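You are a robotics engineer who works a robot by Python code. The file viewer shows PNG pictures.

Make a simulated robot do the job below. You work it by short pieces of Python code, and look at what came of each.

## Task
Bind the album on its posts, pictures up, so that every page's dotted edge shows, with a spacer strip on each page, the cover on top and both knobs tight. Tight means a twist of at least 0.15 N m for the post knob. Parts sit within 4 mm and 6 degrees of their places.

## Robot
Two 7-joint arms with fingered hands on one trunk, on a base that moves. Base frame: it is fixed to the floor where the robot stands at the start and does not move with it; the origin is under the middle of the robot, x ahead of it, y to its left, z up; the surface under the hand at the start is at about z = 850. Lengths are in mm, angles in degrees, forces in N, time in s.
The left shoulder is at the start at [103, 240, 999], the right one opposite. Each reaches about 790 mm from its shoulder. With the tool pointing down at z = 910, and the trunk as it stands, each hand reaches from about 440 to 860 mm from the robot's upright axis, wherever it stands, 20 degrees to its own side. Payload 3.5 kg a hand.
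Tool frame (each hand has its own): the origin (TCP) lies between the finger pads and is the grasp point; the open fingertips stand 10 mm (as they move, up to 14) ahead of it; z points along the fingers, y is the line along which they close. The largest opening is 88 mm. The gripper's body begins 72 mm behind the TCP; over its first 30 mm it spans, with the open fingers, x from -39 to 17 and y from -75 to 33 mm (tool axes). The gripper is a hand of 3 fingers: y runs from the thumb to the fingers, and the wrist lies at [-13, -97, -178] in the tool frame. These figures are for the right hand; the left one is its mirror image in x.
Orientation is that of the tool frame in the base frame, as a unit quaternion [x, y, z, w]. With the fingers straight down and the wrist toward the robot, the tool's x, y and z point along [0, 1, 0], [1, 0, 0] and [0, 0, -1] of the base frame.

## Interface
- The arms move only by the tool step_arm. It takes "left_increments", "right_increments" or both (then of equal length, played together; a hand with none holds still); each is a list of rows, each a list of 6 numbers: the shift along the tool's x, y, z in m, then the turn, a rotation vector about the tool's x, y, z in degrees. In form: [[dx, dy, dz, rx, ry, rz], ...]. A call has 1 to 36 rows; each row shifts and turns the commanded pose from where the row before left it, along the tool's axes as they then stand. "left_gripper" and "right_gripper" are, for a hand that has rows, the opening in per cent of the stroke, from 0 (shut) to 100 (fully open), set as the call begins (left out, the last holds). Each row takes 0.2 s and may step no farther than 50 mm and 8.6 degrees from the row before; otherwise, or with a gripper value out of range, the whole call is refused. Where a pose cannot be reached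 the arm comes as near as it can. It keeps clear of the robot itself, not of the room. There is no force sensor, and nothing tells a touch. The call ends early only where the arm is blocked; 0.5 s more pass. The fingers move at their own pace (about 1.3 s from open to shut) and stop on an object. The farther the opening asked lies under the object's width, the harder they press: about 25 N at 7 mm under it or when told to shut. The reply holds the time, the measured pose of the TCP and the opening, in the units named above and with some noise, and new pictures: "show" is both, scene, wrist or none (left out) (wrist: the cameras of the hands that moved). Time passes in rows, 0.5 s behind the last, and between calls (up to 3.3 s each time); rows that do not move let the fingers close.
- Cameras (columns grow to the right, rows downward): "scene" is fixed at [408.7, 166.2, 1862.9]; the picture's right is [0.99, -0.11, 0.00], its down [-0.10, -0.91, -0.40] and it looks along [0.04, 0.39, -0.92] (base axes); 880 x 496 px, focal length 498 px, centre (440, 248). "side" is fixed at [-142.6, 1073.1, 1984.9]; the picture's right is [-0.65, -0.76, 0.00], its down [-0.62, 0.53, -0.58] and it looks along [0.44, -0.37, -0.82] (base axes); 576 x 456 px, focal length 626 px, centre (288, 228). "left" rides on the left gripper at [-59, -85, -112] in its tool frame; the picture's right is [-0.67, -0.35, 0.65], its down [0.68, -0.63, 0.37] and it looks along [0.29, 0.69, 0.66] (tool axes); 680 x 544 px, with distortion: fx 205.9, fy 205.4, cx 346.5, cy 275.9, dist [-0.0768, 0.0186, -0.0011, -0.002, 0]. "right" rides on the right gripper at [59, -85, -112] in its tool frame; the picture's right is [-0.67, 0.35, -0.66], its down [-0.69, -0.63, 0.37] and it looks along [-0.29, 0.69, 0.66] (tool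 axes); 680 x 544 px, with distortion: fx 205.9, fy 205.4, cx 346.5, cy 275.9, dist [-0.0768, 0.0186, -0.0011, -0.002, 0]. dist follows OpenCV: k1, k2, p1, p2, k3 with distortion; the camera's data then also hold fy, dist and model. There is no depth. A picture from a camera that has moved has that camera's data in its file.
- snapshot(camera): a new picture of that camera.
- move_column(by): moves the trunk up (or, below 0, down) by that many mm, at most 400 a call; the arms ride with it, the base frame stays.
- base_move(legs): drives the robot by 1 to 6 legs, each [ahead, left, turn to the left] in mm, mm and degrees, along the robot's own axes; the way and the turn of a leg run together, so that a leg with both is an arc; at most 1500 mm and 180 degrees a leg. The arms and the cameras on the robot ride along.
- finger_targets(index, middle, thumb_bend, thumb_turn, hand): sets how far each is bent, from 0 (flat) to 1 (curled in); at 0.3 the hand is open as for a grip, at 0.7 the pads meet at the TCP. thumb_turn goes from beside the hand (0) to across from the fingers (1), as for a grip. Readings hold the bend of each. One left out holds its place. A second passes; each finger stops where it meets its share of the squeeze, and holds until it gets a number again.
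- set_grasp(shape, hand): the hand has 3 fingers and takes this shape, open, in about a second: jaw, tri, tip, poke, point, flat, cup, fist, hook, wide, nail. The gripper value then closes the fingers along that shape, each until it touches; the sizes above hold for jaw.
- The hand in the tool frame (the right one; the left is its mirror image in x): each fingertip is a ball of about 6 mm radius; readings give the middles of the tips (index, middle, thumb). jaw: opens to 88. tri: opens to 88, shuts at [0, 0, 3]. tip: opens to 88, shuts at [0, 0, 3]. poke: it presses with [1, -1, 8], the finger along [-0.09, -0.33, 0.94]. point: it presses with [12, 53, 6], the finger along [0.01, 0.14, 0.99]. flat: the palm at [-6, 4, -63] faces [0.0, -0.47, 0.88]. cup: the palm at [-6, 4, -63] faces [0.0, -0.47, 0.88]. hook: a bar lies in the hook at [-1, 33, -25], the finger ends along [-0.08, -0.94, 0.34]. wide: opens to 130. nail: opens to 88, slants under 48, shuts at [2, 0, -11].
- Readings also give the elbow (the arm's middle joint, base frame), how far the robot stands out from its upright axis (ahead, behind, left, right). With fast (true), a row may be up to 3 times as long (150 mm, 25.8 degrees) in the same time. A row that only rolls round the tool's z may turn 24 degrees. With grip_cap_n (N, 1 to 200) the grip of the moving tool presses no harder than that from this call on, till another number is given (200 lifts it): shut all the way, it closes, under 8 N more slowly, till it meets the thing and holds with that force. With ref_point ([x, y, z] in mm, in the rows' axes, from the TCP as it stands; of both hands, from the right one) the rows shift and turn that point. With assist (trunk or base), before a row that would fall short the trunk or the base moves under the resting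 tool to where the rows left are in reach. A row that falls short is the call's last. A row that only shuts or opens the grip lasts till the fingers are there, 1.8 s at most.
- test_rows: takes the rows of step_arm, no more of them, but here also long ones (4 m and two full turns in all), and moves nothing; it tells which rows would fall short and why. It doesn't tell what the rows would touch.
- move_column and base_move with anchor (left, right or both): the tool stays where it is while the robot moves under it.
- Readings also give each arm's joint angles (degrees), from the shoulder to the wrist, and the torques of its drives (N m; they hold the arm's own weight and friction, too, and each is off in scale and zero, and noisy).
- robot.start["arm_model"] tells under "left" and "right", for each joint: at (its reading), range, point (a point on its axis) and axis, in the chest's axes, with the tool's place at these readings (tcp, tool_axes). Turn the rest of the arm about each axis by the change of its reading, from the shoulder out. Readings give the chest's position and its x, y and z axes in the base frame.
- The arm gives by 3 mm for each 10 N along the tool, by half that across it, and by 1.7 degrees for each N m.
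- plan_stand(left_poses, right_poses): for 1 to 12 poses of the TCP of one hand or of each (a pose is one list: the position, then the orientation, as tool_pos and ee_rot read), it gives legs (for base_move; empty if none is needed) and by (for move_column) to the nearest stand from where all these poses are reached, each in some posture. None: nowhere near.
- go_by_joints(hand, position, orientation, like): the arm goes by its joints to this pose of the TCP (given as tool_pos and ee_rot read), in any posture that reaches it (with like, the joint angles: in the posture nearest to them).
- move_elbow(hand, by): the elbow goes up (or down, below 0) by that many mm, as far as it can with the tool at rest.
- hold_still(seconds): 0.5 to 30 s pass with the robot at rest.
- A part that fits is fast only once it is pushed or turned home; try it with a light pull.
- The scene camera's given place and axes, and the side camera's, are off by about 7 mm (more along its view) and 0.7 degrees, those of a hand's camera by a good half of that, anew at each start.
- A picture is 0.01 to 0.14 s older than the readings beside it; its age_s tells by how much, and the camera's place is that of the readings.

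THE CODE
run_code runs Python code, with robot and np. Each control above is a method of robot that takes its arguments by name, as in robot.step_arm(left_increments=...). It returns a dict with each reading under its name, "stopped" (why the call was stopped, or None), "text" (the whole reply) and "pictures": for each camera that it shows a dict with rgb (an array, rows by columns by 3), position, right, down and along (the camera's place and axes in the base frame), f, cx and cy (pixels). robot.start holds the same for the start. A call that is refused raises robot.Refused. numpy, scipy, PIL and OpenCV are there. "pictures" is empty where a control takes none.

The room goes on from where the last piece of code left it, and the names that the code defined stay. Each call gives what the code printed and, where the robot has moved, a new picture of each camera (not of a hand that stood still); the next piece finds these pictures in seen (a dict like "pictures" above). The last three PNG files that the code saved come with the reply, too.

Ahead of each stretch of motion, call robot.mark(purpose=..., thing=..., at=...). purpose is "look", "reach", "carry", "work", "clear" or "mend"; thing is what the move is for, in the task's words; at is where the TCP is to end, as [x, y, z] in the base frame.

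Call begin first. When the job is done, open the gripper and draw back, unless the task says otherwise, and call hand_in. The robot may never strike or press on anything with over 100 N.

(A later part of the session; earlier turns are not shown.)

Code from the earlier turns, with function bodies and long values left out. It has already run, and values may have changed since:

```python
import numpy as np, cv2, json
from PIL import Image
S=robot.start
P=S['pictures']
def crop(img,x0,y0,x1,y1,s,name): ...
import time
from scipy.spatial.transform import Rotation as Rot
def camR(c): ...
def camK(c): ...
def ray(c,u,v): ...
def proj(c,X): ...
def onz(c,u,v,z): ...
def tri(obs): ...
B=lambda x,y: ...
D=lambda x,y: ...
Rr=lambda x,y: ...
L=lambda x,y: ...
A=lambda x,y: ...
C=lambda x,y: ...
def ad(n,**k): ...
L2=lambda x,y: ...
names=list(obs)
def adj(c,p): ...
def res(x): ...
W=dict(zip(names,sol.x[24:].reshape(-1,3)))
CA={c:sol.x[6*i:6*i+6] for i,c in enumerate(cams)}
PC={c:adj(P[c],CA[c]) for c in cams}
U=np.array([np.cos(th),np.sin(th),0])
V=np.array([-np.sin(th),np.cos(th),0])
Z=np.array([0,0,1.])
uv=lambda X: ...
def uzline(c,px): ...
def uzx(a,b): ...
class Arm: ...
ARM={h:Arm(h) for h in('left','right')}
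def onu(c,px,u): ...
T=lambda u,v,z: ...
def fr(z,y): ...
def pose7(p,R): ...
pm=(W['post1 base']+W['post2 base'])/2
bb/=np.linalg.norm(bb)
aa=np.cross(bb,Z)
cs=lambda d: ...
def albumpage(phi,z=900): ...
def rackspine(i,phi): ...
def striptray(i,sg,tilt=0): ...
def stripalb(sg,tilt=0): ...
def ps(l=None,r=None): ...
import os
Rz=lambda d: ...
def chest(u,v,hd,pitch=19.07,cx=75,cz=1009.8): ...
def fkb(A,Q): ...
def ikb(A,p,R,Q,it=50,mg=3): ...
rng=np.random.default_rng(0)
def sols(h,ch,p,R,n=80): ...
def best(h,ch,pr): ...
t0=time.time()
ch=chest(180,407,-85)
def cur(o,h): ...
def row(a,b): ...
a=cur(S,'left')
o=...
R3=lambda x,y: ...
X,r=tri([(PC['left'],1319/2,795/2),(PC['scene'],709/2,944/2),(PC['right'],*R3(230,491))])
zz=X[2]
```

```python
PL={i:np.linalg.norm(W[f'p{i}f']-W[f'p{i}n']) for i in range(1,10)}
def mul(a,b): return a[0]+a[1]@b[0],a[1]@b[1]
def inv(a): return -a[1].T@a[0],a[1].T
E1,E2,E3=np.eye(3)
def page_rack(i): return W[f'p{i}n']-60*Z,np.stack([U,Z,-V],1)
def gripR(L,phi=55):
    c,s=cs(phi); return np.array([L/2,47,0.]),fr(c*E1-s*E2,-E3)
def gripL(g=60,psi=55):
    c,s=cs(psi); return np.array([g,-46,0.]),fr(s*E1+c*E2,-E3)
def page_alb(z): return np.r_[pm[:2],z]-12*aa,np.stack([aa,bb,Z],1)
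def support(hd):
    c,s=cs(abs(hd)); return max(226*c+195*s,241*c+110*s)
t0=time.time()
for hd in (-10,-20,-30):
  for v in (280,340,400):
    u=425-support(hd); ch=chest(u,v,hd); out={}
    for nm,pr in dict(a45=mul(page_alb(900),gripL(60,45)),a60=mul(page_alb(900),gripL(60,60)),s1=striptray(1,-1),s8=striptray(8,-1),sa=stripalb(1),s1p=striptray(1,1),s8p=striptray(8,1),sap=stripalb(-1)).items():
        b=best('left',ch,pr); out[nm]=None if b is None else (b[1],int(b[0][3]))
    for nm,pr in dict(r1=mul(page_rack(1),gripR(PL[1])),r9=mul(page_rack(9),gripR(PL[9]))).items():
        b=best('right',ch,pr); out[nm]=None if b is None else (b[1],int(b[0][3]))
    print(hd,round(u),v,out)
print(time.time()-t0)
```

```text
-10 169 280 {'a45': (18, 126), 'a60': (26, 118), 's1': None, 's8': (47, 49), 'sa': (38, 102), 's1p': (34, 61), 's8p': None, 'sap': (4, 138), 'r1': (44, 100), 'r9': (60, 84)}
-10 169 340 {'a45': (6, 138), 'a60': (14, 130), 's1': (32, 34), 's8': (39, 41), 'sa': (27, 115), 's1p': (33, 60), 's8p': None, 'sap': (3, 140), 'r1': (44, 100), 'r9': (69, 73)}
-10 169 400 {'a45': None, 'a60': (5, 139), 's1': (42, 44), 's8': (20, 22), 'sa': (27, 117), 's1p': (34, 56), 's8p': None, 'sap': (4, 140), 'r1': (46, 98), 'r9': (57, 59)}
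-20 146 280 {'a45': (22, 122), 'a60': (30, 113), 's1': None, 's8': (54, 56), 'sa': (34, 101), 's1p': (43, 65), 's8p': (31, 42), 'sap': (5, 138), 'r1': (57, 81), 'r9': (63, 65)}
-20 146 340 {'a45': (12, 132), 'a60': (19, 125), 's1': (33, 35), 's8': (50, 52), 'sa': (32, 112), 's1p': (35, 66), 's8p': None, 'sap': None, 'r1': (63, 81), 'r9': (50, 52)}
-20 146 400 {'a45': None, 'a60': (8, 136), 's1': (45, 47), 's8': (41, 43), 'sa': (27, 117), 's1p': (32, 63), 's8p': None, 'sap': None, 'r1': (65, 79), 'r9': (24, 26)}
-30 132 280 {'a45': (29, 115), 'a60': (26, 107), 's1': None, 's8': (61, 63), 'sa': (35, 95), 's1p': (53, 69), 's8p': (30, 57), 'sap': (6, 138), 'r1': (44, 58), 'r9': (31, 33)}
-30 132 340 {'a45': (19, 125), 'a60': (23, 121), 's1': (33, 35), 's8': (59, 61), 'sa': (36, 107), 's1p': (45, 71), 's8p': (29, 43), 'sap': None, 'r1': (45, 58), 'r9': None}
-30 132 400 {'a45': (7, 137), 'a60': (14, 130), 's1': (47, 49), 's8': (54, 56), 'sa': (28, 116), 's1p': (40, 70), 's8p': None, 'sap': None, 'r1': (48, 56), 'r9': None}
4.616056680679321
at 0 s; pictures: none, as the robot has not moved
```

```python
ST=(146,345,-20); ch=chest(*ST)
def fam(h,pr,n=300):
    Q,mg,pw=sols(h,ch,*pr,n=n)
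    out={}
    for q,m,p in zip(Q,mg,pw):
        if m<6: continue
        key=(int(np.sign(q[5])),int(np.sign(q[2])),int(np.sign(q[4])),int(np.sign(q[6])),int(p[3,2]//80))
        if key not in out or m>out[key][1]: out[key]=(q,m,p)
    for k in sorted(out): q,m,p=out[k]; print('   ',q.round(),round(m),uv(p[3]).round())
for nm,pr in dict(a60=mul(page_alb(900),gripL(60,60)),s1=striptray(1,-1,8),s8=striptray(8,-1,8),sa=stripalb(1,8),s1p=striptray(1,1,8),s8p=striptray(8,1,8),sap=stripalb(-1,8)).items():
    print(nm); fam('left',pr)
for nm,pr in dict(r1=mul(page_rack(1),gripR(PL[1])),r9=mul(page_rack(9),gripR(PL[9]))).items():
    print(nm); fam('right',pr)
```

```text
a60
    [ 123.   55.  113.  126.  -61. -147.   33.] 17 [ 629.  589. 1118.]
    [ 138.   60.  111.  126.  -79. -126.   26.] 18 [ 599.  608. 1171.]
    [ 153.   64.  108.  125.  -92. -110.   24.] 17 [ 559.  631. 1212.]
    [-29.  40.  71. 127. -94. 117. -98.] 17 [227. 790. 869.]
    [ -48.   47.   68.  127.  -76.   96. -100.] 17 [200. 809. 957.]
    [ -50.   47.   67.  127.  -74.   94. -101.] 16 [199. 810. 965.]
    [122.  54. 113. 126.  -1. 149.  92.] 15 [ 631.  588. 1113.]
    [145.  62. 110. 125.  15. 118. 125.] 19 [ 580.  618. 1193.]
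    [151.  64. 109. 125.  16. 111. 132.] 19 [ 563.  629. 1209.]
s1
    [  66.   68.   -4.   51.  133. -124.  -36.] 31 [604. 682. 961.]
    [ 116.   39.  120.   52.  -29. -132.  -85.] 27 [ 650.  513. 1071.]
    [  66.   65.    2.   51.  130. -129.  -33.] 34 [607. 674. 952.]
    [ 108.   36.  105.   53.    1. -149.  -69.] 15 [ 655.  508. 1036.]
    [  66.   67.   -1.   51. -137.  126.   57.] 27 [605. 679. 957.]
    [ 83.  84. -59.  52. -80.  97.  65.] 50 [ 590.  707. 1034.]
    [ 99.  86. -89.  53. -61.  90.  62.] 51 [ 589.  701. 1066.]
    [  66.   65.    3.   51. -143.  129.   55.] 21 [607. 674. 952.]
    [109.  36. 106.  53.  60. 148. -10.] 16 [ 654.  508. 1039.]
    [115.  39. 118.  52.  55. 134.  -3.] 29 [ 651.  512. 1067.]
    [118.  41. 125.  52.  51. 127.   1.] 22 [ 648.  518. 1083.]
s8
    [  80.   43.  -16.   62.  108. -107.  -17.] 56 [645. 547. 937.]
    [ 84.  51. -33.  63. 118. -95. -21.] 46 [648. 571. 967.]
    [108.  63. -86.  64. 147. -67. -39.] 17 [ 644.  587. 1064.]
    [ 116.    1.  102.   64.   -7. -125.  -64.] 24 [ 594.  335. 1028.]
    [ 122.    4.  115.   63.  -24. -116.  -74.] 27 [ 592.  337. 1058.]
    [ 100.    3.   70.   63.   36. -144.  -37.] 20 [604. 359. 959.]
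    [ 105.    1.   82.   64.   20. -138.  -47.] 24 [599. 346. 982.]
    [  83.   49.  -29.   63. -125.   98.  101.] 39 [647. 566. 959.]
    [100.  61. -71.  63. -83.  73. 106.] 61 [ 646.  590. 1038.]
    [107.  63. -84.  64. -71.  68. 104.] 62 [ 644.  588. 1061.]
    [ 125.   59. -122.   63.  -35.   56.   92.] 25 [ 634.  560. 1121.]
    [100.   3.  70.  63. 103. 144.  30.] 20 [604. 359. 958.]
    [118.   2. 107.  63.  83. 122.  28.] 25 [ 593.  335. 1040.]
    [125.   5. 121.  63.  76. 111.  30.] 26 [ 592.  341. 1072.]
sa
    [ 125.   35.  108.  116.  -57. -147. -152.] 17 [ 637.  484. 1118.]
    [ 126.   35.  108.  116.  -58. -146. -153.] 18 [ 635.  485. 1122.]
    [ 157.   48.  119.  115. -101. -101. -161.] 11 [ 558.  550. 1243.]
    [123.  34. 107. 116.  -0. 153. -97.] 11 [ 640.  482. 1106.]
    [-26.  70.  62. 113. -97. 121.  60.] 31 [351. 834. 958.]
    [-35.  73.  65. 113. -89. 112.  60.] 31 [343. 838. 989.]
    [-59.  79.  74. 113. -73.  97.  57.] 7 [ 333.  835. 1060.]
    [124.  34. 107. 116.   2. 150. -94.] 14 [ 638.  483. 1112.]
    [133.  38. 111. 116.  12. 132. -75.] 28 [ 622.  494. 1156.]
    [157.  49. 119. 115.  16. 100. -42.] 13 [ 557.  552. 1244.]
s1p
    [  93.    7.   68.   75.  -52. -110.   91.] 30 [613. 387. 931.]
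    [117.   5. 106.  76. -99. -77.  84.] 28 [ 604.  350. 1037.]
    [ 122.    8.  115.   75. -110.  -71.   86.] 31 [ 602.  353. 1065.]
    [ 134.   16.  137.   75. -142.  -59.   97.] 10 [ 600.  381. 1128.]
    [ 122.   75. -114.   75. -134.  113.  -84.] 30 [ 611.  642. 1114.]
    [ 125.   74. -120.   75. -130.  110.  -82.] 27 [ 611.  637. 1122.]
    [  98.    5.   76.   76.   54.  102. -156.] 16 [611. 373. 951.]
    [ 117.    5.  106.   75.   38.   77. -140.] 28 [ 604.  350. 1037.]
    [ 123.    8.  117.   75.   29.   70. -132.] 30 [ 602.  354. 1069.]
    [ 132.   15.  134.   75.   10.   60. -117.] 13 [ 600.  376. 1120.]
s8p
    [ 110.   29.  -76.   35.  126. -152. -162.] 10 [ 636.  414. 1037.]
    [ 113.   29.  -85.   35.  129. -146. -166.] 6 [ 635.  414. 1045.]
    [ 106.   -2.   60.   34.  -36. -137.  151.] 21 [586. 326. 991.]
    [ 123.   -1.  124.   34. -108. -110.  143.] 22 [ 575.  315. 1051.]
    [ 101.    3.   35.   34.    1. -152.  165.] 7 [598. 344. 977.]
    [ 120.   28. -112.   35. -130.  130.  -91.] 33 [ 628.  404. 1072.]
    [ 124.   -1.  128.   34.   -2.  110. -107.] 19 [ 575.  316. 1055.]
    [ 106.   -2.   61.   34.   41.  136. -132.] 21 [585. 326. 992.]
    [ 123.   -1.  125.   34.    1.  110. -108.] 22 [ 575.  315. 1052.]
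sap
Traceback (most recent call last):
  File "code13", line 12, in <module>
    print(nm); fam('left',pr)
               ~~~^^^^^^^^^^^
  File "code13", line 6, in fam
    for q,m,p in zip(Q,mg,pw):
                 ~~~^^^^^^^^^
TypeError: 'NoneType' object is not iterable
at 0 s; pictures: none, as the robot has not moved
```

```python
for nm,pr in dict(r1=mul(page_rack(1),gripR(PL[1])),r9=mul(page_rack(9),gripR(PL[9]))).items():
    print(nm); fam('right',pr)
def page_ho(u,v,z,yaw,tilt,roll=0):
    # yaw: heading of e1 (table frame); tilt: 0 upright, 90 flat picture up; roll: in-plane, + raises the dotted edge
    R=Rz(25+yaw)@np.stack([E1,E3,-E2],1)@Rot.from_euler('x',-tilt,degrees=True).as_matrix()@Rot.from_euler('z',roll,degrees=True).as_matrix()
    return T(u,v,z),R
print(page_ho(0,0,0,-107,90)[1].T, page_alb(0)[1].T)
qLa=np.array([-35,42,70,127,-88,110,-98.]);qLs=np.array([-30,72,63,113,-93,116,60.])
pc,Rc=ch
import itertools
cands=list(itertools.product((480,540,600),(250,330,410),(1060,1120,1180),(-50,-70,-90,-110),(20,40,60,80),(-40,-20,0,20)))
Hs=[page_ho(*c) for c in cands]
def batch(h,prs,q0):
    p=np.array([Rc.T@(x[0]-pc) for x in prs]);R=np.array([Rc.T@x[1] for x in prs])
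    Q,e=ikb(ARM[h],p,R,np.tile(q0,(len(prs),1)),it=60); A=ARM[h]
    return Q,e,np.minimum(Q-A.rng[:,0],A.rng[:,1]-Q).min(1),fkb(A,Q)[2]@Rc.T+pc
QL,eL,mL,pL=batch('left',[mul(H,gripL(60,55)) for H in Hs],qLa)
print((eL<1).sum(),((eL<1)&(mL>15)).sum())
```

```text
r1
    [ 150.   39. -134.   81. -153.  -37. -110.] 11 [ 405.  -14. 1217.]
    [ 92.  30. -29.  81. 107. -94. -35.] 53 [457. -59. 959.]
    [ 93.  33. -34.  81. 109. -89. -36.] 55 [453. -69. 972.]
    [107.  45. -61.  81. 122. -66. -46.] 42 [ 435.  -99. 1048.]
    [125.  49. -91.  82. 143. -47. -63.] 21 [ 419.  -90. 1126.]
    [  92.   30.  -29.   81. -129.   94.   89.] 35 [457. -59. 960.]
    [105.  44. -57.  81. -98.  69.  98.] 63 [ 438.  -97. 1037.]
    [105.  44. -58.  81. -96.  68.  98.] 63 [ 437.  -98. 1041.]
    [124.  49. -90.  82. -62.  47.  93.] 46 [ 419.  -90. 1124.]
    [ 146.   42. -128.   81.   -4.   36.   59.] 19 [ 406.  -31. 1206.]
    [ 150.   39. -136.   81.   10.   38.   49.] 11 [ 405.  -10. 1219.]
r9
    [ 132.   55. -133.   50. -150.  -78. -109.] 14 [ 392. -109. 1145.]
    [  91.   40.   -7.   50.  121. -119.  -61.] 43 [ 425. -112.  983.]
    [104.  58. -60.  50. 153. -91. -79.] 11 [ 390. -147. 1051.]
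    [ 127.   14.  117.   50.   -9. -134. -100.] 30 [ 481.   24. 1095.]
    [  91.   33.    9.   50.  112. -131.  -56.] 33 [442. -88. 973.]
    [ 123.   12.  107.   51.    6. -141.  -92.] 23 [ 485.   25. 1078.]
    [101.  56. -52.  50. -88.  94.  47.] 48 [ 393. -146. 1040.]
    [114.  60. -86.  51. -57.  83.  43.] 49 [ 384. -144. 1087.]
    [ 124.   59. -111.   50.  -34.   78.   36.] 36 [ 385. -129. 1121.]
    [  91.   37.    1.   50. -151.  125.   34.] 13 [ 433. -101.  977.]
    [114.  11.  86.  51.  88. 155. -24.] 9 [ 489.   17. 1039.]
    [126.  13. 115.  50.  72. 135. -19.] 29 [ 482.   24. 1093.]
    [132.  18. 134.  50.  62. 122. -14.] 13 [ 470.   15. 1124.]
    [ 95.  23.  34.  50. 155. 149.   7.] 9 [465. -48. 974.]
[[ 0.14 -0.99  0.  ]
 [ 0.99  0.14  0.  ]
 [-0.   -0.    1.  ]] [[ 0.14 -0.99  0.  ]
 [ 0.99  0.14  0.  ]
 [ 0.    0.    1.  ]]
209 23
at 0 s; pictures: none, as the robot has not moved
```

```python
qR=np.array([110,50,-72,66,-78,70,72.])
n=6000
cands=np.c_[rng.uniform(450,760,n),rng.uniform(150,600,n),rng.uniform(1020,1280,n),rng.uniform(-130,0,n),rng.uniform(0,100,n),rng.uniform(-80,30,n)]
Hs=[page_ho(*c) for c in cands]
t0=time.time()
QL,eL,mL,pL=batch('left',[mul(H,gripL(60,55)) for H in Hs],qLa)
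ok=np.where((eL<1)&(mL>12))[0];print(len(ok))
QR,eR,mR,pR=batch('right',[mul(Hs[i],gripR(188)) for i in ok],qR)
sc_=np.abs(QL[ok]-qLa).max(1)+np.abs(QR-qR).max(1)-2*np.minimum(np.minimum(mR,mL[ok]),30)
sc_[eR>1]=1e9
for j in np.argsort(sc_)[:25]:
    i=ok[j]; print(cands[i].round(),QL[i].round(),round(mL[i]),uv(pL[i,3]).round(),QR[j].round(),round(mR[j]),uv(pR[j,3]).round())
print(time.time()-t0)
```

```text
1075
[ 494.  441. 1099. -115.   81.  -78.] [ -24.  100.   78.  122.  -59.  133. -131.] 22 [ 450.  801. 1078.] [123.  33. -50. 120. -75.  68. -33.] 24 [ 461.  -20. 1118.]
[ 596.  478. 1060. -117.   80.  -29.] [-11.  76.  69. 131. -64. 103. -84.] 13 [403. 826. 962.] [ 157.   -2. -141.   39.  -33.  153.  169.] 3 [ 428.  197. 1179.]
[ 589.  448. 1069. -105.   91.  -44.] [-10.  87.  67. 128. -56. 102. -75.] 16 [ 432.  819. 1010.] [ 157.    5. -139.   51.  -29.  151.  169.] 3 [ 429.  164. 1196.]
[ 633.  399. 1194. -117.   45.  -36.] [ 12.  94.  50. 122. -58.  74. -94.] 22 [ 476.  798. 1035.] [ 167.   10. -130.   28.  -70.  157.  169.] 3 [ 389.  165. 1243.]
[ 459.  350. 1158. -119.   89.  -72.] [ -17.  118.   80.  118.  -32.  111. -105.] 26 [ 489.  746. 1146.] [116.  46. -33. 122. -59.  80. -39.] 22 [ 426.  -91. 1107.]
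[ 709.  406. 1037.  -74.   43.  -70.] [  2.  96.  41. 130. -93.  73. -80.] 14 [ 470.  801. 1038.] [ 146.    5. -142.   36.  -15.  103.  169.] 3 [ 461.  140. 1152.]
[ 532.  426. 1243.  -42.   38.  -77.] [ -27.  129.  132.  122. -115.  151.  -60.] 13 [ 498.  709. 1181.] [152.  17. -87.  38. -67. 135. 158.] 14 [ 426.  113. 1215.]
[ 681.  403. 1100.  -86.   59.  -62.] [  1. 100.  50. 121. -69.  82. -87.] 23 [ 471.  795. 1063.] [ 142.    6. -105.   20.  -76.  147.  169.] 3 [ 464.  141. 1145.]
[ 729.  303. 1088.  -87.   49.  -61.] [  1. 130.  31. 116. -42.  43. -94.] 17 [ 489.  711. 1187.] [ 136.   13. -104.   15.  -83.  141.  159.] 13 [ 475.   97. 1132.]
[ 725.  324. 1226.  -77.   14.  -64.] [ -7. 124.  63. 113. -97.  63. -75.] 23 [ 490.  729. 1168.] [145.  15. -87.  11. -79. 113. 161.] 9 [ 449.  108. 1183.]
[ 639.  321. 1042.  -80.   68.  -68.] [  1. 115.  41. 132. -55.  56. -71.] 12 [ 485.  760. 1130.] [ 155.   20. -143.   63.  -25.  118.  169.] 3 [ 426.   84. 1218.]
[ 589.  413. 1231.  -60.   48.  -79.] [-22. 115. 110. 115. -87. 118. -71.] 29 [ 476.  758. 1141.] [ 158.   19. -114.   40.  -43.  132.  169.] 3 [ 410.  109. 1235.]
[ 710.  319. 1104. -116.   15.  -16.] [  39.   61.   -4.  129. -103.   27.  -80.] 15 [544. 714. 869.] [ 147.   13.  -74.   39. -161.  157.  161.] 3 [ 441.  124. 1193.]
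[ 688.  332. 1044.  -99.   64.  -48.] [ 18. 119.  12. 127. -37.  44. -93.] 17 [ 479.  756. 1143.] [ 140.   15. -115.   34.  -70.  141.  169.] 3 [ 467.   91. 1152.]
[ 674.  246. 1266.  -99.    1.  -33.] [ -42.  131.   89.  119. -152.   24.   -8.] 12 [ 540.  690. 1148.] [ 146.   33.  -52.   51. -159.  143.  161.] 5 [ 410.   24. 1227.]
[ 566.  279. 1116.  -79.   85.  -73.] [ -8. 123.  66. 126. -34.  64. -62.] 18 [ 490.  730. 1165.] [ 161.   36. -136.   76.  -44.  142.  169.] 3 [ 375.   25. 1260.]
[ 562.  258. 1187. -109.   62.  -39.] [-10. 124.  76. 127. -48.  50. -53.] 17 [ 489.  726. 1172.] [ 167.   41. -124.   66.  -69.  149.  169.] 3 [ 340.   15. 1282.]
[ 748.  282. 1092. -118.   29.  -29.] [ 53.  64.  -9. 116. -93.  53. -95.] 28 [582. 694. 910.] [ 137.   15.  -62.   29. -161.  155.  164.] 3 [ 463.   95. 1159.]
[ 675.  294. 1249.  -79.   12.  -57.] [  -7.  126.   70.  121. -106.   60.  -57.] 21 [ 489.  720. 1177.] [ 160.   33. -116.   44.  -50.   97.  169.] 3 [ 384.   45. 1257.]
[ 502.  289. 1166.  -52.   72.  -75.] [-16. 133. 106. 131. -70.  75.  -2.] 13 [ 496.  688. 1200.] [ 157.   38. -114.   71.  -75.  159.  146.] 5 [ 382.   13. 1251.]
[ 536.  252. 1112.  -82.   88.  -71.] [-16. 127.  75. 127. -30.  57. -57.] 17 [ 501.  712. 1175.] [ 166.   41. -142.   86.  -42.  141.  169.] 3 [ 347.    9. 1276.]
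[ 489.  387. 1215.  -48.   44.  -68.] [-14. 132. 123. 131. -93. 122. -23.] 13 [ 483.  700. 1202.] [153.  31. -87.  62. -67. 130. 167.] 5 [ 404.   49. 1240.]
[ 721.  306. 1131.  -72.   27.  -75.] [ -5. 127.  53. 118. -88.  63. -72.] 20 [ 493.  715. 1179.] [ 146.   27. -123.   47.  -28.   91.  169.] 3 [ 439.   40. 1195.]
[ 710.  281. 1077.  -79.   16.  -71.] [  -2.  133.   37.  129. -109.   39.  -47.] 14 [ 493.  697. 1196.] [ 154.   35. -137.   74.   -6.   56.  167.] 5 [ 402.   16. 1233.]
[ 709.  269. 1228.  -86.   11.  -63.] [ -3. 132.  55. 112. -87.  47. -76.] 15 [ 490.  699. 1197.] [ 166.   31. -144.   55.  -14.   79.  169.] 3 [ 365.   54. 1273.]
3.515761375427246
at 0 s; pictures: none, as the robot has not moved
```

```python
n=5000
cands=np.c_[rng.uniform(480,780,n),rng.uniform(100,480,n),rng.uniform(1020,1200,n),rng.uniform(-150,-60,n),rng.uniform(0,90,n),rng.uniform(-110,-40,n)]
Hs=[page_ho(*c) for c in cands]
QL,eL,mL,pL=batch('left',[mul(H,gripL(60,55)) for H in Hs],np.array([0,85,50,115,-70,100,-95.]))
ok=np.where((eL<1)&(mL>15))[0];print(len(ok))
res_=[]
for q0 in ([115,40,-55,100,-75,68,-20.],[115,40,-55,100,-75,68,80.]):
    QR,eR,mR,pR=batch('right',[mul(Hs[i],gripR(188)) for i in ok],np.array(q0))
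    sc_=np.linalg.norm(QL[ok]-qLa,axis=1)+np.linalg.norm(QR-qR,axis=1)-3*np.minimum(np.minimum(mR,mL[ok]),35)-2*np.minimum(np.abs(QR[:,5]),50)
    sc_[eR>1]=1e9; print((eR<1).sum())
    for j in np.argsort(sc_)[:14]:
        if eR[j]<1: i=ok[j]; print(cands[i].round(),QL[i].round(),round(mL[i]),uv(pL[i,3]).round(),QR[j].round(),round(mR[j]),uv(pR[j,3]).round(),round(sc_[j]))
```

```text
878
694
[ 523.  446. 1090. -126.   68.  -74.] [   3.   99.   51.  118.  -71.  136. -148.] 24 [ 470.  797. 1057.] [131.  32. -57. 118. -86.  69. -28.] 26 [ 451.   -1. 1158.] 36
[ 525.  441. 1129. -129.   62.  -65.] [   6.   97.   55.  117.  -65.  129. -138.] 27 [ 471.  798. 1052.] [136.  33. -55. 110. -80.  82. -44.] 34 [ 437.    4. 1184.] 36
[ 512.  446. 1169. -127.   60.  -66.] [   8.   99.   60.  114.  -62.  131. -134.] 30 [ 471.  794. 1065.] [141.  33. -53. 105. -78.  88. -49.] 29 [ 424.   13. 1207.] 37
[ 526.  425. 1181. -105.   53.  -83.] [   9.  106.   65.  112.  -70.  129. -129.] 32 [ 472.  782. 1100.] [134.  40. -52. 111. -82.  81. -60.] 33 [ 425.  -29. 1181.] 37
[ 549.  432. 1074. -122.   66.  -74.] [   3.  100.   46.  118.  -70.  127. -145.] 26 [ 473.  794. 1062.] [127.  34. -59. 117. -86.  71. -39.] 27 [ 454.  -19. 1137.] 37
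[ 551.  433. 1087.  -88.   74. -102.] [   1.  104.   52.  115.  -71.  135. -134.] 29 [ 475.  786. 1086.] [116.  34. -54. 115. -79.  68. -52.] 29 [ 465.  -37. 1083.] 38
[ 496.  406. 1197.  -79.   89. -107.] [   9.  114.   57.  108.  -42.  131. -110.] 33 [ 474.  764. 1135.] [124.  36. -39. 104. -61.  86. -52.] 40 [ 449.  -33. 1134.] 40
[ 522.  415. 1197. -108.   47.  -81.] [  11.  108.   65.  112.  -68.  124. -129.] 32 [ 472.  779. 1108.] [138.  42. -53. 111. -84.  84. -61.] 32 [ 410.  -33. 1200.] 42
[ 516.  416. 1131. -117.   72.  -73.] [   7.  104.   54.  118.  -57.  126. -125.] 26 [ 475.  786. 1085.] [126.  38. -49. 114. -74.  79. -48.] 30 [ 444.  -35. 1143.] 43
[ 602.  410. 1118. -103.   59.  -83.] [   7.  109.   47.  110.  -68.  118. -134.] 34 [ 479.  776. 1105.] [123.  37. -57. 103. -82.  82. -75.] 41 [ 451.  -39. 1123.] 45
[ 570.  458. 1057. -134.   80.  -47.] [  -2.   91.   49.  118.  -68.  129. -128.] 26 [ 456.  809. 1020.] [119.  26. -57.  97. -73.  86. -69.] 47 [ 478.    7. 1089.] 45
[ 529.  434. 1176. -107.   67.  -80.] [   7.  106.   62.  110.  -64.  135. -127.] 29 [ 473.  783. 1098.] [131.  35. -49. 104. -74.  85. -60.] 39 [ 442.  -15. 1163.] 45
[ 509.  455. 1075. -107.   88.  -79.] [  -1.   92.   57.  124.  -62.  135. -119.] 20 [ 457.  808. 1028.] [116.  28. -51. 113. -71.  71. -47.] 31 [ 476.  -12. 1075.] 45
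[ 486.  455. 1161.  -84.   78. -100.] [   4.  101.   70.  115.  -58.  140. -111.] 24 [ 467.  793. 1077.] [125.  31. -45. 110. -69.  76. -50.] 34 [ 462.   -7. 1128.] 47
528
[ 512.  446. 1169. -127.   60.  -66.] [   8.   99.   60.  114.  -62.  131. -134.] 30 [ 471.  794. 1065.] [137.  30. -47. 104. -85.  94. -48.] 33 [ 440.   21. 1187.] 33
[ 523.  446. 1090. -126.   68.  -74.] [   3.   99.   51.  118.  -71.  136. -148.] 24 [ 470.  797. 1057.] [128.  30. -53. 118. -91.  74. -27.] 26 [ 462.    4. 1138.] 36
[ 525.  441. 1129. -129.   62.  -65.] [   6.   97.   55.  117.  -65.  129. -138.] 27 [ 471.  798. 1052.] [132.  30. -50. 109. -87.  88. -44.] 35 [ 452.   11. 1162.] 37
[ 526.  425. 1181. -105.   53.  -83.] [   9.  106.   65.  112.  -70.  129. -129.] 32 [ 472.  782. 1100.] [131.  36. -47. 111. -88.  87. -59.] 33 [ 440.  -23. 1162.] 38
[ 549.  432. 1074. -122.   66.  -74.] [   3.  100.   46.  118.  -70.  127. -145.] 26 [ 473.  794. 1062.] [123.  32. -55. 117. -91.  77. -39.] 27 [ 464.  -14. 1116.] 38
[ 551.  433. 1087.  -88.   74. -102.] [   1.  104.   52.  115.  -71.  135. -134.] 29 [ 475.  786. 1086.] [112.  31. -49. 115. -85.  74. -51.] 29 [ 471.  -30. 1063.] 38
[ 496.  406. 1197.  -79.   89. -107.] [   9.  114.   57.  108.  -42.  131. -110.] 33 [ 474.  764. 1135.] [120.  30. -32. 104. -70.  93. -48.] 40 [ 467.  -14. 1108.] 39
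[ 522.  415. 1197. -108.   47.  -81.] [  11.  108.   65.  112.  -68.  124. -129.] 32 [ 472.  779. 1108.] [135.  39. -47. 111. -90.  90. -60.] 33 [ 426.  -26. 1183.] 41
[ 516.  416. 1131. -117.   72.  -73.] [   7.  104.   54.  118.  -57.  126. -125.] 26 [ 475.  786. 1085.] [122.  33. -44. 114. -81.  86. -46.] 30 [ 459.  -25. 1119.] 43
[ 509.  455. 1075. -107.   88.  -79.] [  -1.   92.   57.  124.  -62.  135. -119.] 20 [ 457.  808. 1028.] [111.  24. -46. 113. -79.  78. -45.] 31 [ 483.   -1. 1050.] 45
[ 570.  458. 1057. -134.   80.  -47.] [  -2.   91.   49.  118.  -68.  129. -128.] 26 [ 456.  809. 1020.] [115.  22. -51.  97. -81.  93. -68.] 45 [ 486.   15. 1063.] 45
[ 602.  410. 1118. -103.   59.  -83.] [   7.  109.   47.  110.  -68.  118. -134.] 34 [ 479.  776. 1105.] [119.  34. -52. 103. -88.  88. -75.] 41 [ 461.  -34. 1103.] 45
[ 529.  434. 1176. -107.   67.  -80.] [   7.  106.   62.  110.  -64.  135. -127.] 29 [ 473.  783. 1098.] [127.  31. -44. 104. -82.  91. -59.] 40 [ 456.   -6. 1142.] 46
[ 486.  455. 1161.  -84.   78. -100.] [   4.  101.   70.  115.  -58.  140. -111.] 24 [ 467.  793. 1077.] [121.  26. -39. 110. -77.  82. -48.] 34 [ 474.    5. 1105.] 47
at 0 s; pictures: none, as the robot has not moved
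```

```python
rs=[robot.snapshot(camera='left') for _ in range(6)]
print(rs[0]['text'])
for r in rs: print(r.get('t'),r.get('left_tool_pos'),r.get('left_ee_rot'),r.get('robot x, y, heading'),r['pictures']['left']['position'],r['pictures']['left']['along'])
```

```text
taken
None None None None [ 301.1  347.6 1216.8] [ 0.69  0.28 -0.66]
None None None None [ 301.1  347.6 1216.8] [ 0.69  0.28 -0.66]
None None None None [ 301.1  347.6 1216.8] [ 0.69  0.28 -0.66]
None None None None [ 301.1  347.6 1216.8] [ 0.69  0.28 -0.66]
None None None None [ 301.1  347.6 1216.8] [ 0.69  0.28 -0.66]
None None None None [ 301.1  347.6 1216.8] [ 0.69  0.28 -0.66]
at 0 s; pictures: none, as the robot has not moved
```

```python
LOG=[]   # (tag, pictures) for later calibration
LOG.append(('start',P))
tgt=T(146,340,0); d=tgt[:2]-np.array(S['robot x, y, heading'][:2])
robot.mark(purpose='reach',thing='album pages',at=[405,490,1100])
o=robot.base_move(legs=[[float(d[0]),float(d[1]),4.9]])
print(o['text'])
```

```text
t: 2.8
left_tool_pos: [324.5, 810.7, 1105.7]
left_ee_rot: [0.676, 0.737, -0.002, 0.001]
left_opening: 87.7
left_shape: jaw
left_bend: [0.3, 0.3, 0.3, 0.97]
left_fingertips: [[-5.0, 48.8, 1.9], [8.1, 49.6, 3.3], [-0.6, -49.5, 1.0]]
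left_joint angles: [-9.2, 99.8, 83.2, 110.0, 150.4, -131.4, 78.0]
left_joint torques: [2.4, 9.53, 4.2, -0.98, -0.13, 0.11, 0.12]
left_elbow: [57.5, 910.9, 1070.0]
right_tool_pos: [391.7, 486.1, 1099.9]
right_ee_rot: [0.676, 0.737, -0.001, 0.001]
right_opening: 87.7
right_shape: jaw
right_bend: [0.3, 0.3, 0.3, 0.97]
right_fingertips: [[3.7, 48.5, 2.0], [-9.3, 50.2, 2.8], [-0.3, -50.3, 1.1]]
right_joint angles: [158.4, 37.6, -83.4, 96.6, -111.3, 109.3, -122.9]
right_joint torques: [11.7, 7.74, 2.11, -2.06, -0.4, -0.3, 0.08]
right_elbow: [309.0, 173.6, 1261.1]
trunk travel left (down, up): [-100.0, 355.0]
robot x, y, heading: [-23.6, 370.9, 5.0]
stands out: [489.0, 241.0, 601.0, 293.0]
chest position: [46.4, 378.3, 1008.3]
chest axes: [[0.9416, 0.0815, -0.3267], [-0.0872, 0.9962, -0.0029], [0.3252, 0.0312, 0.9451]]
at 3 s; pictures: scene, right, left, side
```

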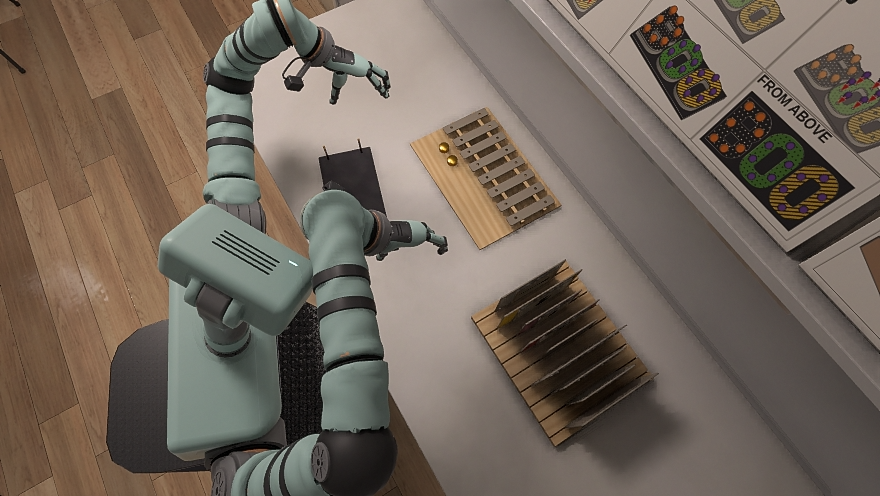

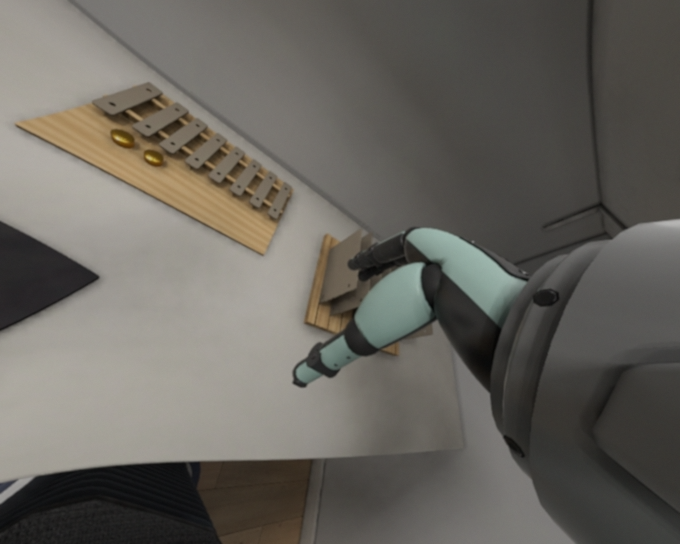

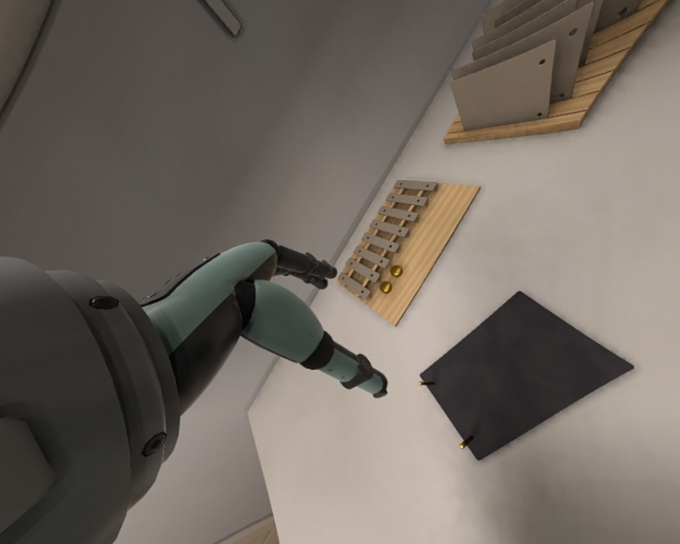

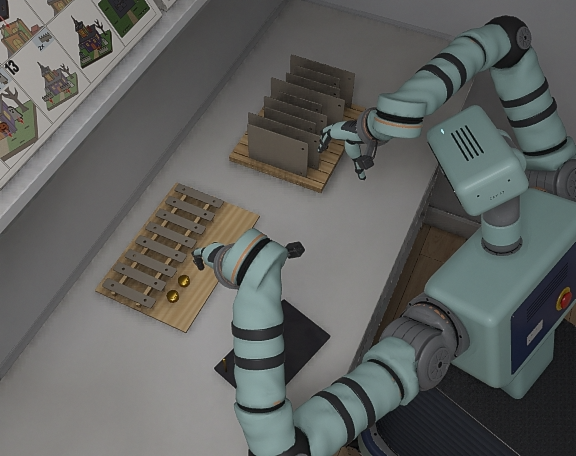

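```python
P1=dict(seen); LOG.append(('stand',P1)); O=o
def show(c,box,s,name,pts=None,lines=None,gain=1.0,col=(255,0,0)):
    x0,y0,x1,y1=[int(round(b)) for b in box]; H,Wd=c['rgb'].shape[:2]; x0=max(x0,0);y0=max(y0,0);x1=min(x1,Wd);y1=min(y1,H)
    im=cv2.resize(c['rgb'][y0:y1,x0:x1],None,fx=s,fy=s,interpolation=cv2.INTER_CUBIC)
    im=np.clip(im.astype(float)*gain,0,255).astype(np.uint8).copy()
    f=lambda p:((p-[x0,y0]+0.5)*s-0.5)
    if pts is not None:
        for p in f(proj(c,pts)): cv2.drawMarker(im,(int(round(p[0])),int(round(p[1]))),col,cv2.MARKER_CROSS,7,1)
    for l in (lines or []):
        cv2.polylines(im,[np.round(f(proj(c,l))*16).astype(np.int32)],False,(0,255,0),1,cv2.LINE_AA,4)
    if name: Image.fromarray(im).save(name)
    return im
allp=np.array([W[k] for k in names])
cl1=adj(P1['left'],CA['left']);cr1=adj(P1['right'],CA['right'])
show(cl1,(400,280,650,470),6,'a.png',allp)
show(cl1,(320,10,620,340),4,'b.png',allp)
show(cr1,(0,70,320,340),4,'c.png',allp)
ch=(np.array(O['chest position']),np.array(O['chest axes']).T); print(uv(ch[0]),uv(chest(*ST)[0]))
for nm,pr in dict(a60=mul(page_alb(900),gripL(60,60)),s1=striptray(1,-1,0),s1t=striptray(1,-1,10),s8=striptray(8,-1,0),s8t=striptray(8,-1,10),sa=stripalb(1,10)).items(): print(nm,best('left',ch,pr))
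for nm,pr in dict(r1=mul(page_rack(1),gripR(PL[1])),r9=mul(page_rack(9),gripR(PL[9]))).items(): print(nm,best('right',ch,pr))
```

```text
[ 201.93  323.25 1008.3 ] [ 217.4   321.89 1009.8 ]
a60 (array([128.,  54., 113., 125.,   5., 142., 103.]), 19, array([ 608.,  585., 1134.]))
s1 (array([101.,  52.,  93.,  14.,  86., 140.,  20.]), 12, array([ 629.,  601., 1031.]))
s1t (array([103.,  83., -96.,  48., -57.,  89.,  59.]), 46, array([ 583.,  689., 1067.]))
s8 (array([ 115.,   52., -106.,   42.,  -49.,   79.,   88.]), 40, array([ 634.,  530., 1072.]))
s8t (array([109.,  61., -88.,  59., -68.,  66., 101.]), 57, array([ 630.,  578., 1063.]))
sa (array([-23.,  71.,  61., 112., -98., 120.,  59.]), 32, array([347., 834., 953.]))
r1 (array([108.,  43., -61.,  76., -92.,  66.,  95.]), 62, array([ 427.,  -87., 1049.]))
r9 (array([118.,  55., -97.,  41., -47.,  85.,  37.]), 39, array([ 388., -120., 1096.]))
at 3 s; pictures: a.png, b.png, c.png
```

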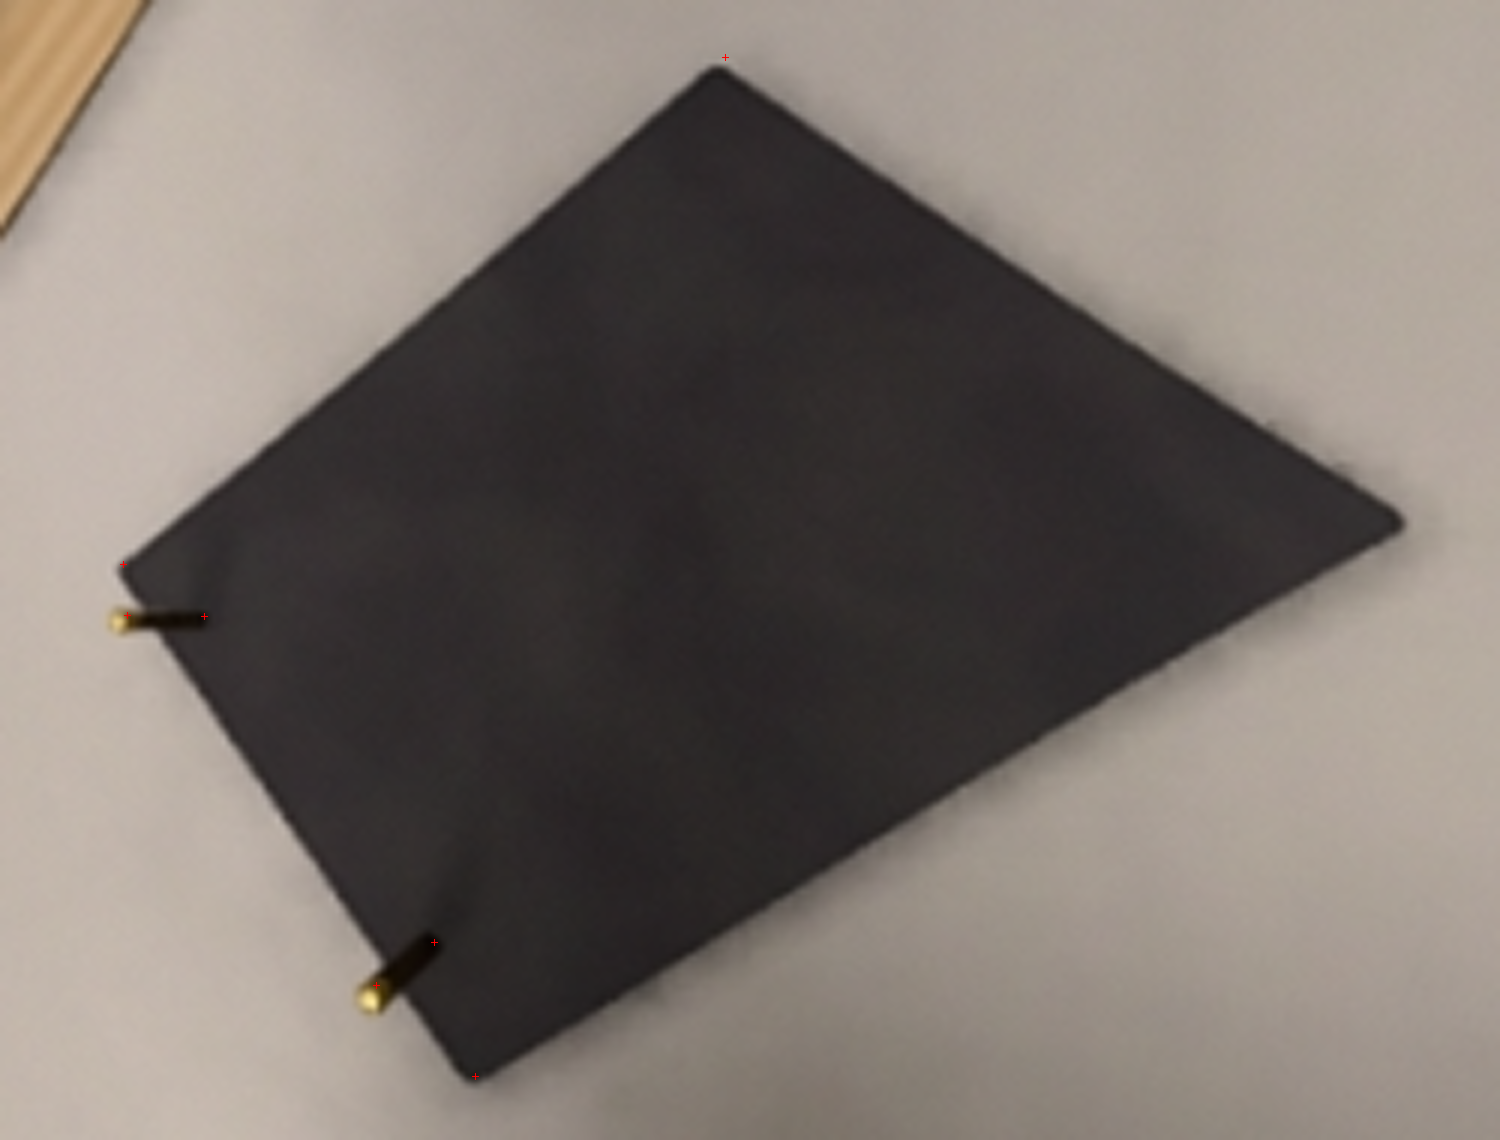

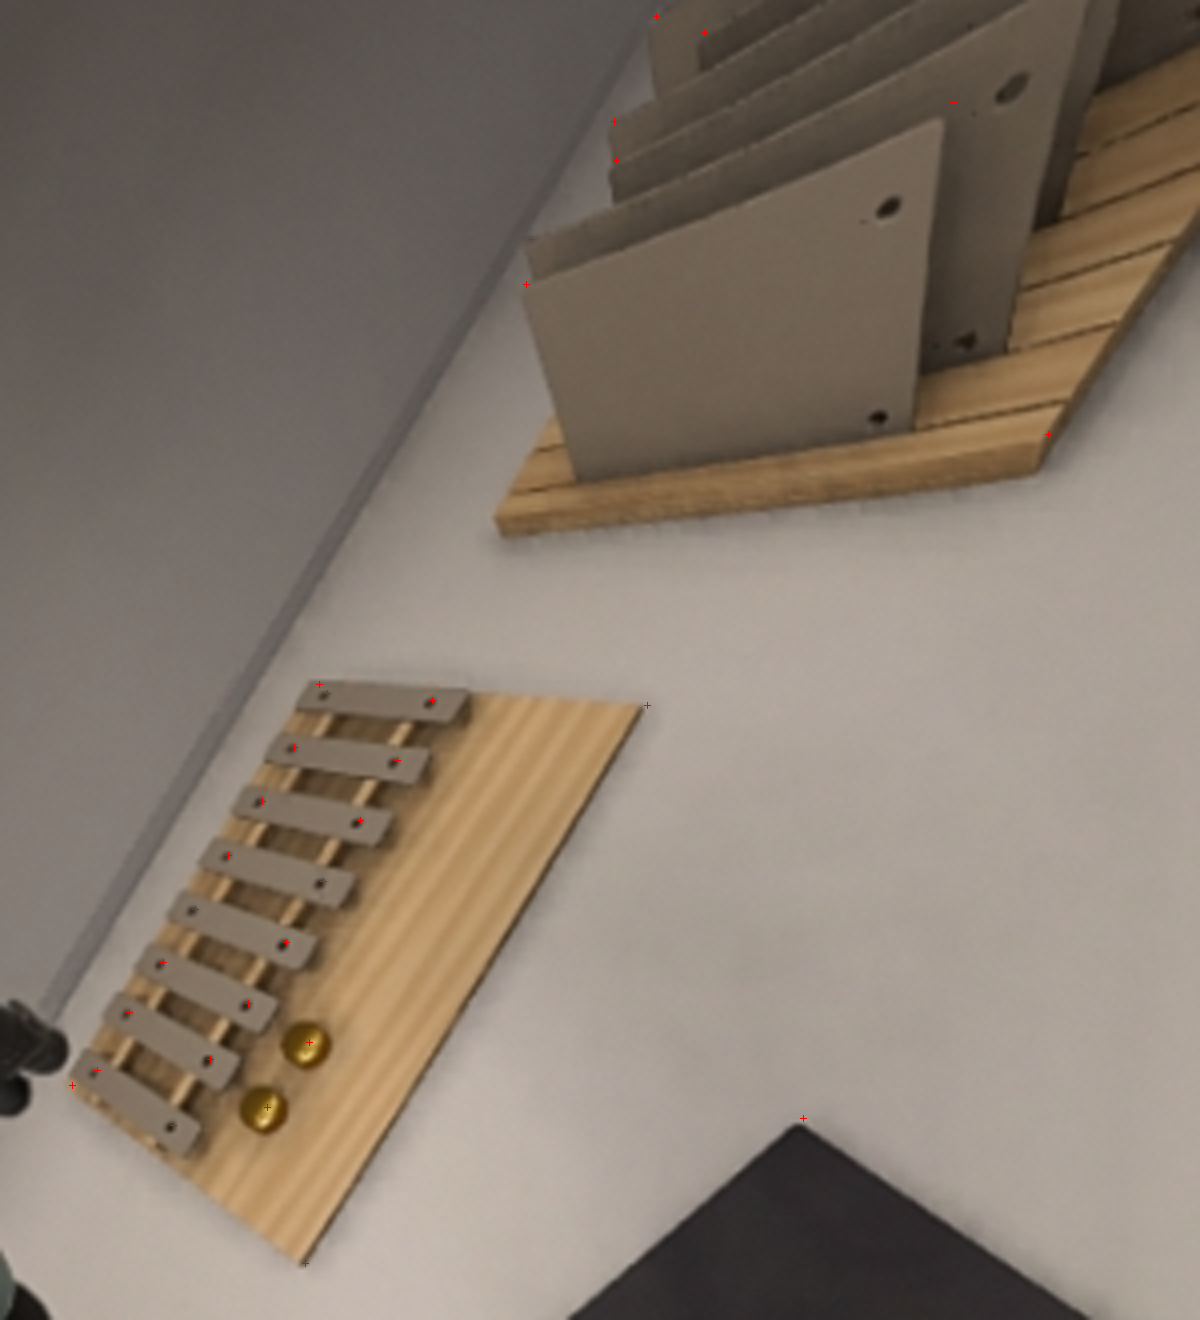

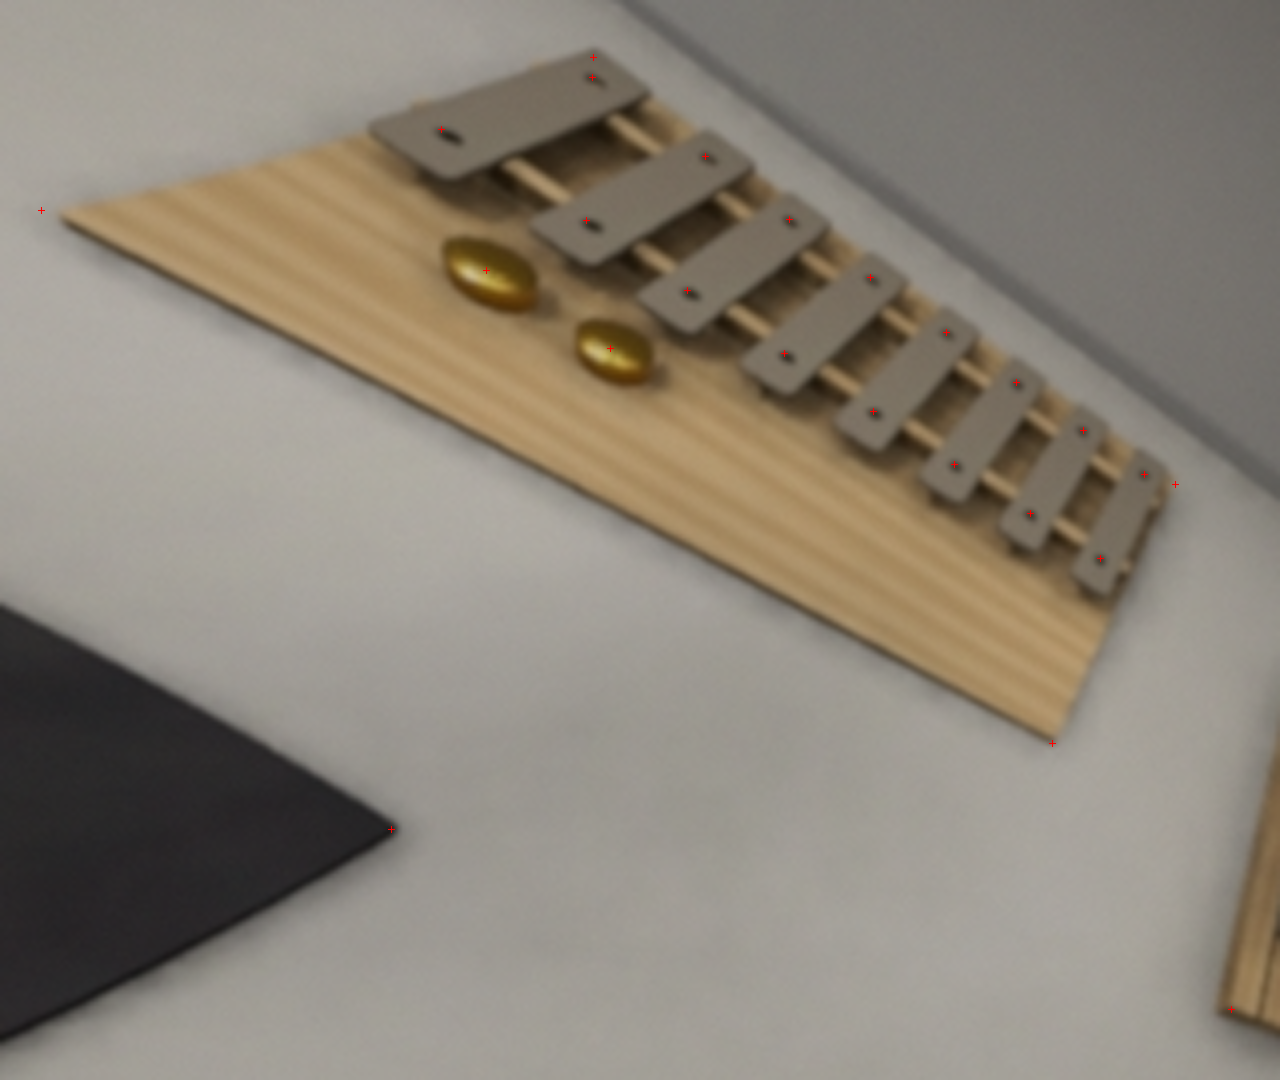

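```python
from scipy.spatial.transform import Slerp
from scipy.ndimage import gaussian_filter1d
def interp(a,b,t):
    return a[0]+(b[0]-a[0])*t, a[1]@Rot.from_rotvec(Rot.from_matrix(a[1].T@b[1]).as_rotvec()*t).as_matrix()
def seglen(a,b,vp,vr): return max(np.linalg.norm(b[0]-a[0])/vp,np.degrees(Rot.from_matrix(a[1].T@b[1]).magnitude())/vr)
def path(keys,vp=40,vr=7.5,sm=0.6,n=None):
    """keys: list of poses or (pose,vp,vr); eased, corners rounded; returns poses incl. start"""
    ks=[(k[0],k[1],k[2]) if len(k)==3 else (k,vp,vr) for k in keys]
    ts=np.r_[0,np.cumsum([max(seglen(ks[i][0],ks[i+1][0],ks[i+1][1],ks[i+1][2]),1e-3) for i in range(len(ks)-1)])]
    dt=0.05; pad=2*sm; tt=np.arange(-pad,ts[-1]+pad+dt,dt); ps=[];qs=[]
    for t in np.clip(tt,0,ts[-1]):
        i=min(np.searchsorted(ts,t,side='right')-1,len(ks)-2); p,R=interp(ks[i][0],ks[i+1][0],(t-ts[i])/(ts[i+1]-ts[i]))
        q=Rot.from_matrix(R).as_quat()
        if qs and q@qs[-1]<0:q=-q
        ps.append(p);qs.append(q)
    ps=gaussian_filter1d(np.array(ps),sm/dt,axis=0,mode='nearest',truncate=2);qs=gaussian_filter1d(np.array(qs),sm/dt,axis=0,mode='nearest',truncate=2)
    lo,hi=-sm,ts[-1]+sm
    N=max(int(np.ceil(hi-lo)),1); N=max(N,n or 0); out=[ks[0][0]]
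    for t in np.linspace(lo,hi,N+1)[1:-1]:
        j=int(round((t+pad)/dt)); out.append((ps[j],Rot.from_quat(qs[j]).as_matrix()))
    return out+[ks[-1][0]]
def rows(pth): return [[float(x) for x in row(pth[i],pth[i+1])] for i in range(len(pth)-1)]
def sh(pr,d): return pr[0]+np.array(d,float),pr[1]
def back(pr,d): return pr[0]-d*pr[1][:,2],pr[1]
def gripR(L,phi=55,d=10):
    c,s=cs(phi); return np.array([L/2+3,60-d,0.]),fr(c*E1-s*E2,-E3)
def gripL(g=80,psi=55,d=11):
    c,s=cs(psi); return np.array([g,-60+d,0.]),fr(s*E1+c*E2,-E3)
HO=page_ho(590,420,1130,-105,52,-82)
def test(h,keys):
    r=robot.test_rows(**{h+'_increments':rows([cur(O,h)]+keys)}); print(r['text'].split('\n')[0])
for i in (6,9,2):
    g=mul(page_rack(i),gripR(PL[i])); hoR=mul(HO,gripR(PL[i]))
    test('right',[sh(g,60*Z-20*U),g,sh(g,25*Z),sh(g,140*Z-70*U),hoR])
print('L',[best('left',ch,mul(HO,gripL(g))) for g in (60,80)])
for q0 in ([7,106,55,112,-68,125,-130],):
    for pr in (mul(HO,gripL(80)),back(mul(HO,gripL(80)),70),mul(HO,gripL(60))):
        print(ARM['left'].ik(ch[1].T@(pr[0]-ch[0]),ch[1].T@pr[1],q0),uv(pr[0]))
for pr in (mul(HO,gripR(188)),mul(HO,gripR(108))): print(ARM['right'].ik(ch[1].T@(pr[0]-ch[0]),ch[1].T@pr[1],[120,35,-55,105,-80,80,-60]),uv(pr[0]))
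```

```text
right hand would fall short: row 1, 2, 3, 4, 5 (row 1: joint 7 at its end (1 is at the shoulder); short by 167.0 mm and 56.0 degrees; another posture of the arm reaches the last pose; with assist the robot looks for a place from which the rows are in reach)
right hand would fall short: row 1, 2, 3, 4, 5 (row 1: joint 7 at its end (1 is at the shoulder); short by 226.0 mm and 61.0 degrees; another posture of the arm reaches the last pose; with assist the robot looks for a place from which the rows are in reach)
right hand would fall short: row 1, 2, 3, 4, 5 (row 1: joint 7 at its end (1 is at the shoulder); short by 106.0 mm and 50.0 degrees; another posture of the arm reaches the last pose; with assist the robot looks for a place from which the rows are in reach)
L [(array([  39.,  102.,   23.,  110.,  -78.,  125., -137.]), 34, array([ 482.,  779., 1073.])), (array([ -11.,  104.,   68.,  113.,  -72.,  118., -137.]), 31, array([ 452.,  790., 1087.]))]
(array([   5.48,  103.26,   52.88,  113.09,  -73.8 ,  119.45, -135.95]), np.float64(0.04340158184261468)) [ 534.19  473.66 1077.03]
(array([   4.09,  109.42,   49.96,   95.54,  -81.16,  132.24, -155.28]), np.float64(0.009999068539647995)) [ 585.51  509.34 1108.55]
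(array([   4.87,  107.06,   51.57,  108.06,  -72.94,  119.9 , -139.52]), np.float64(0.11281342907503507)) [ 549.98  472.31 1089.22]
(array([126.18,  37.04, -57.6 , 104.17, -87.71,  81.25, -72.28]), np.float64(0.19978323635621076)) [ 505.87  377.31 1075.15]
(array([128.46,  35.32, -58.09,  94.15, -86.08,  85.64, -80.88]), np.float64(0.22813844212731652)) [ 537.46  374.6  1099.53]
at 3 s; pictures: scene, side
```

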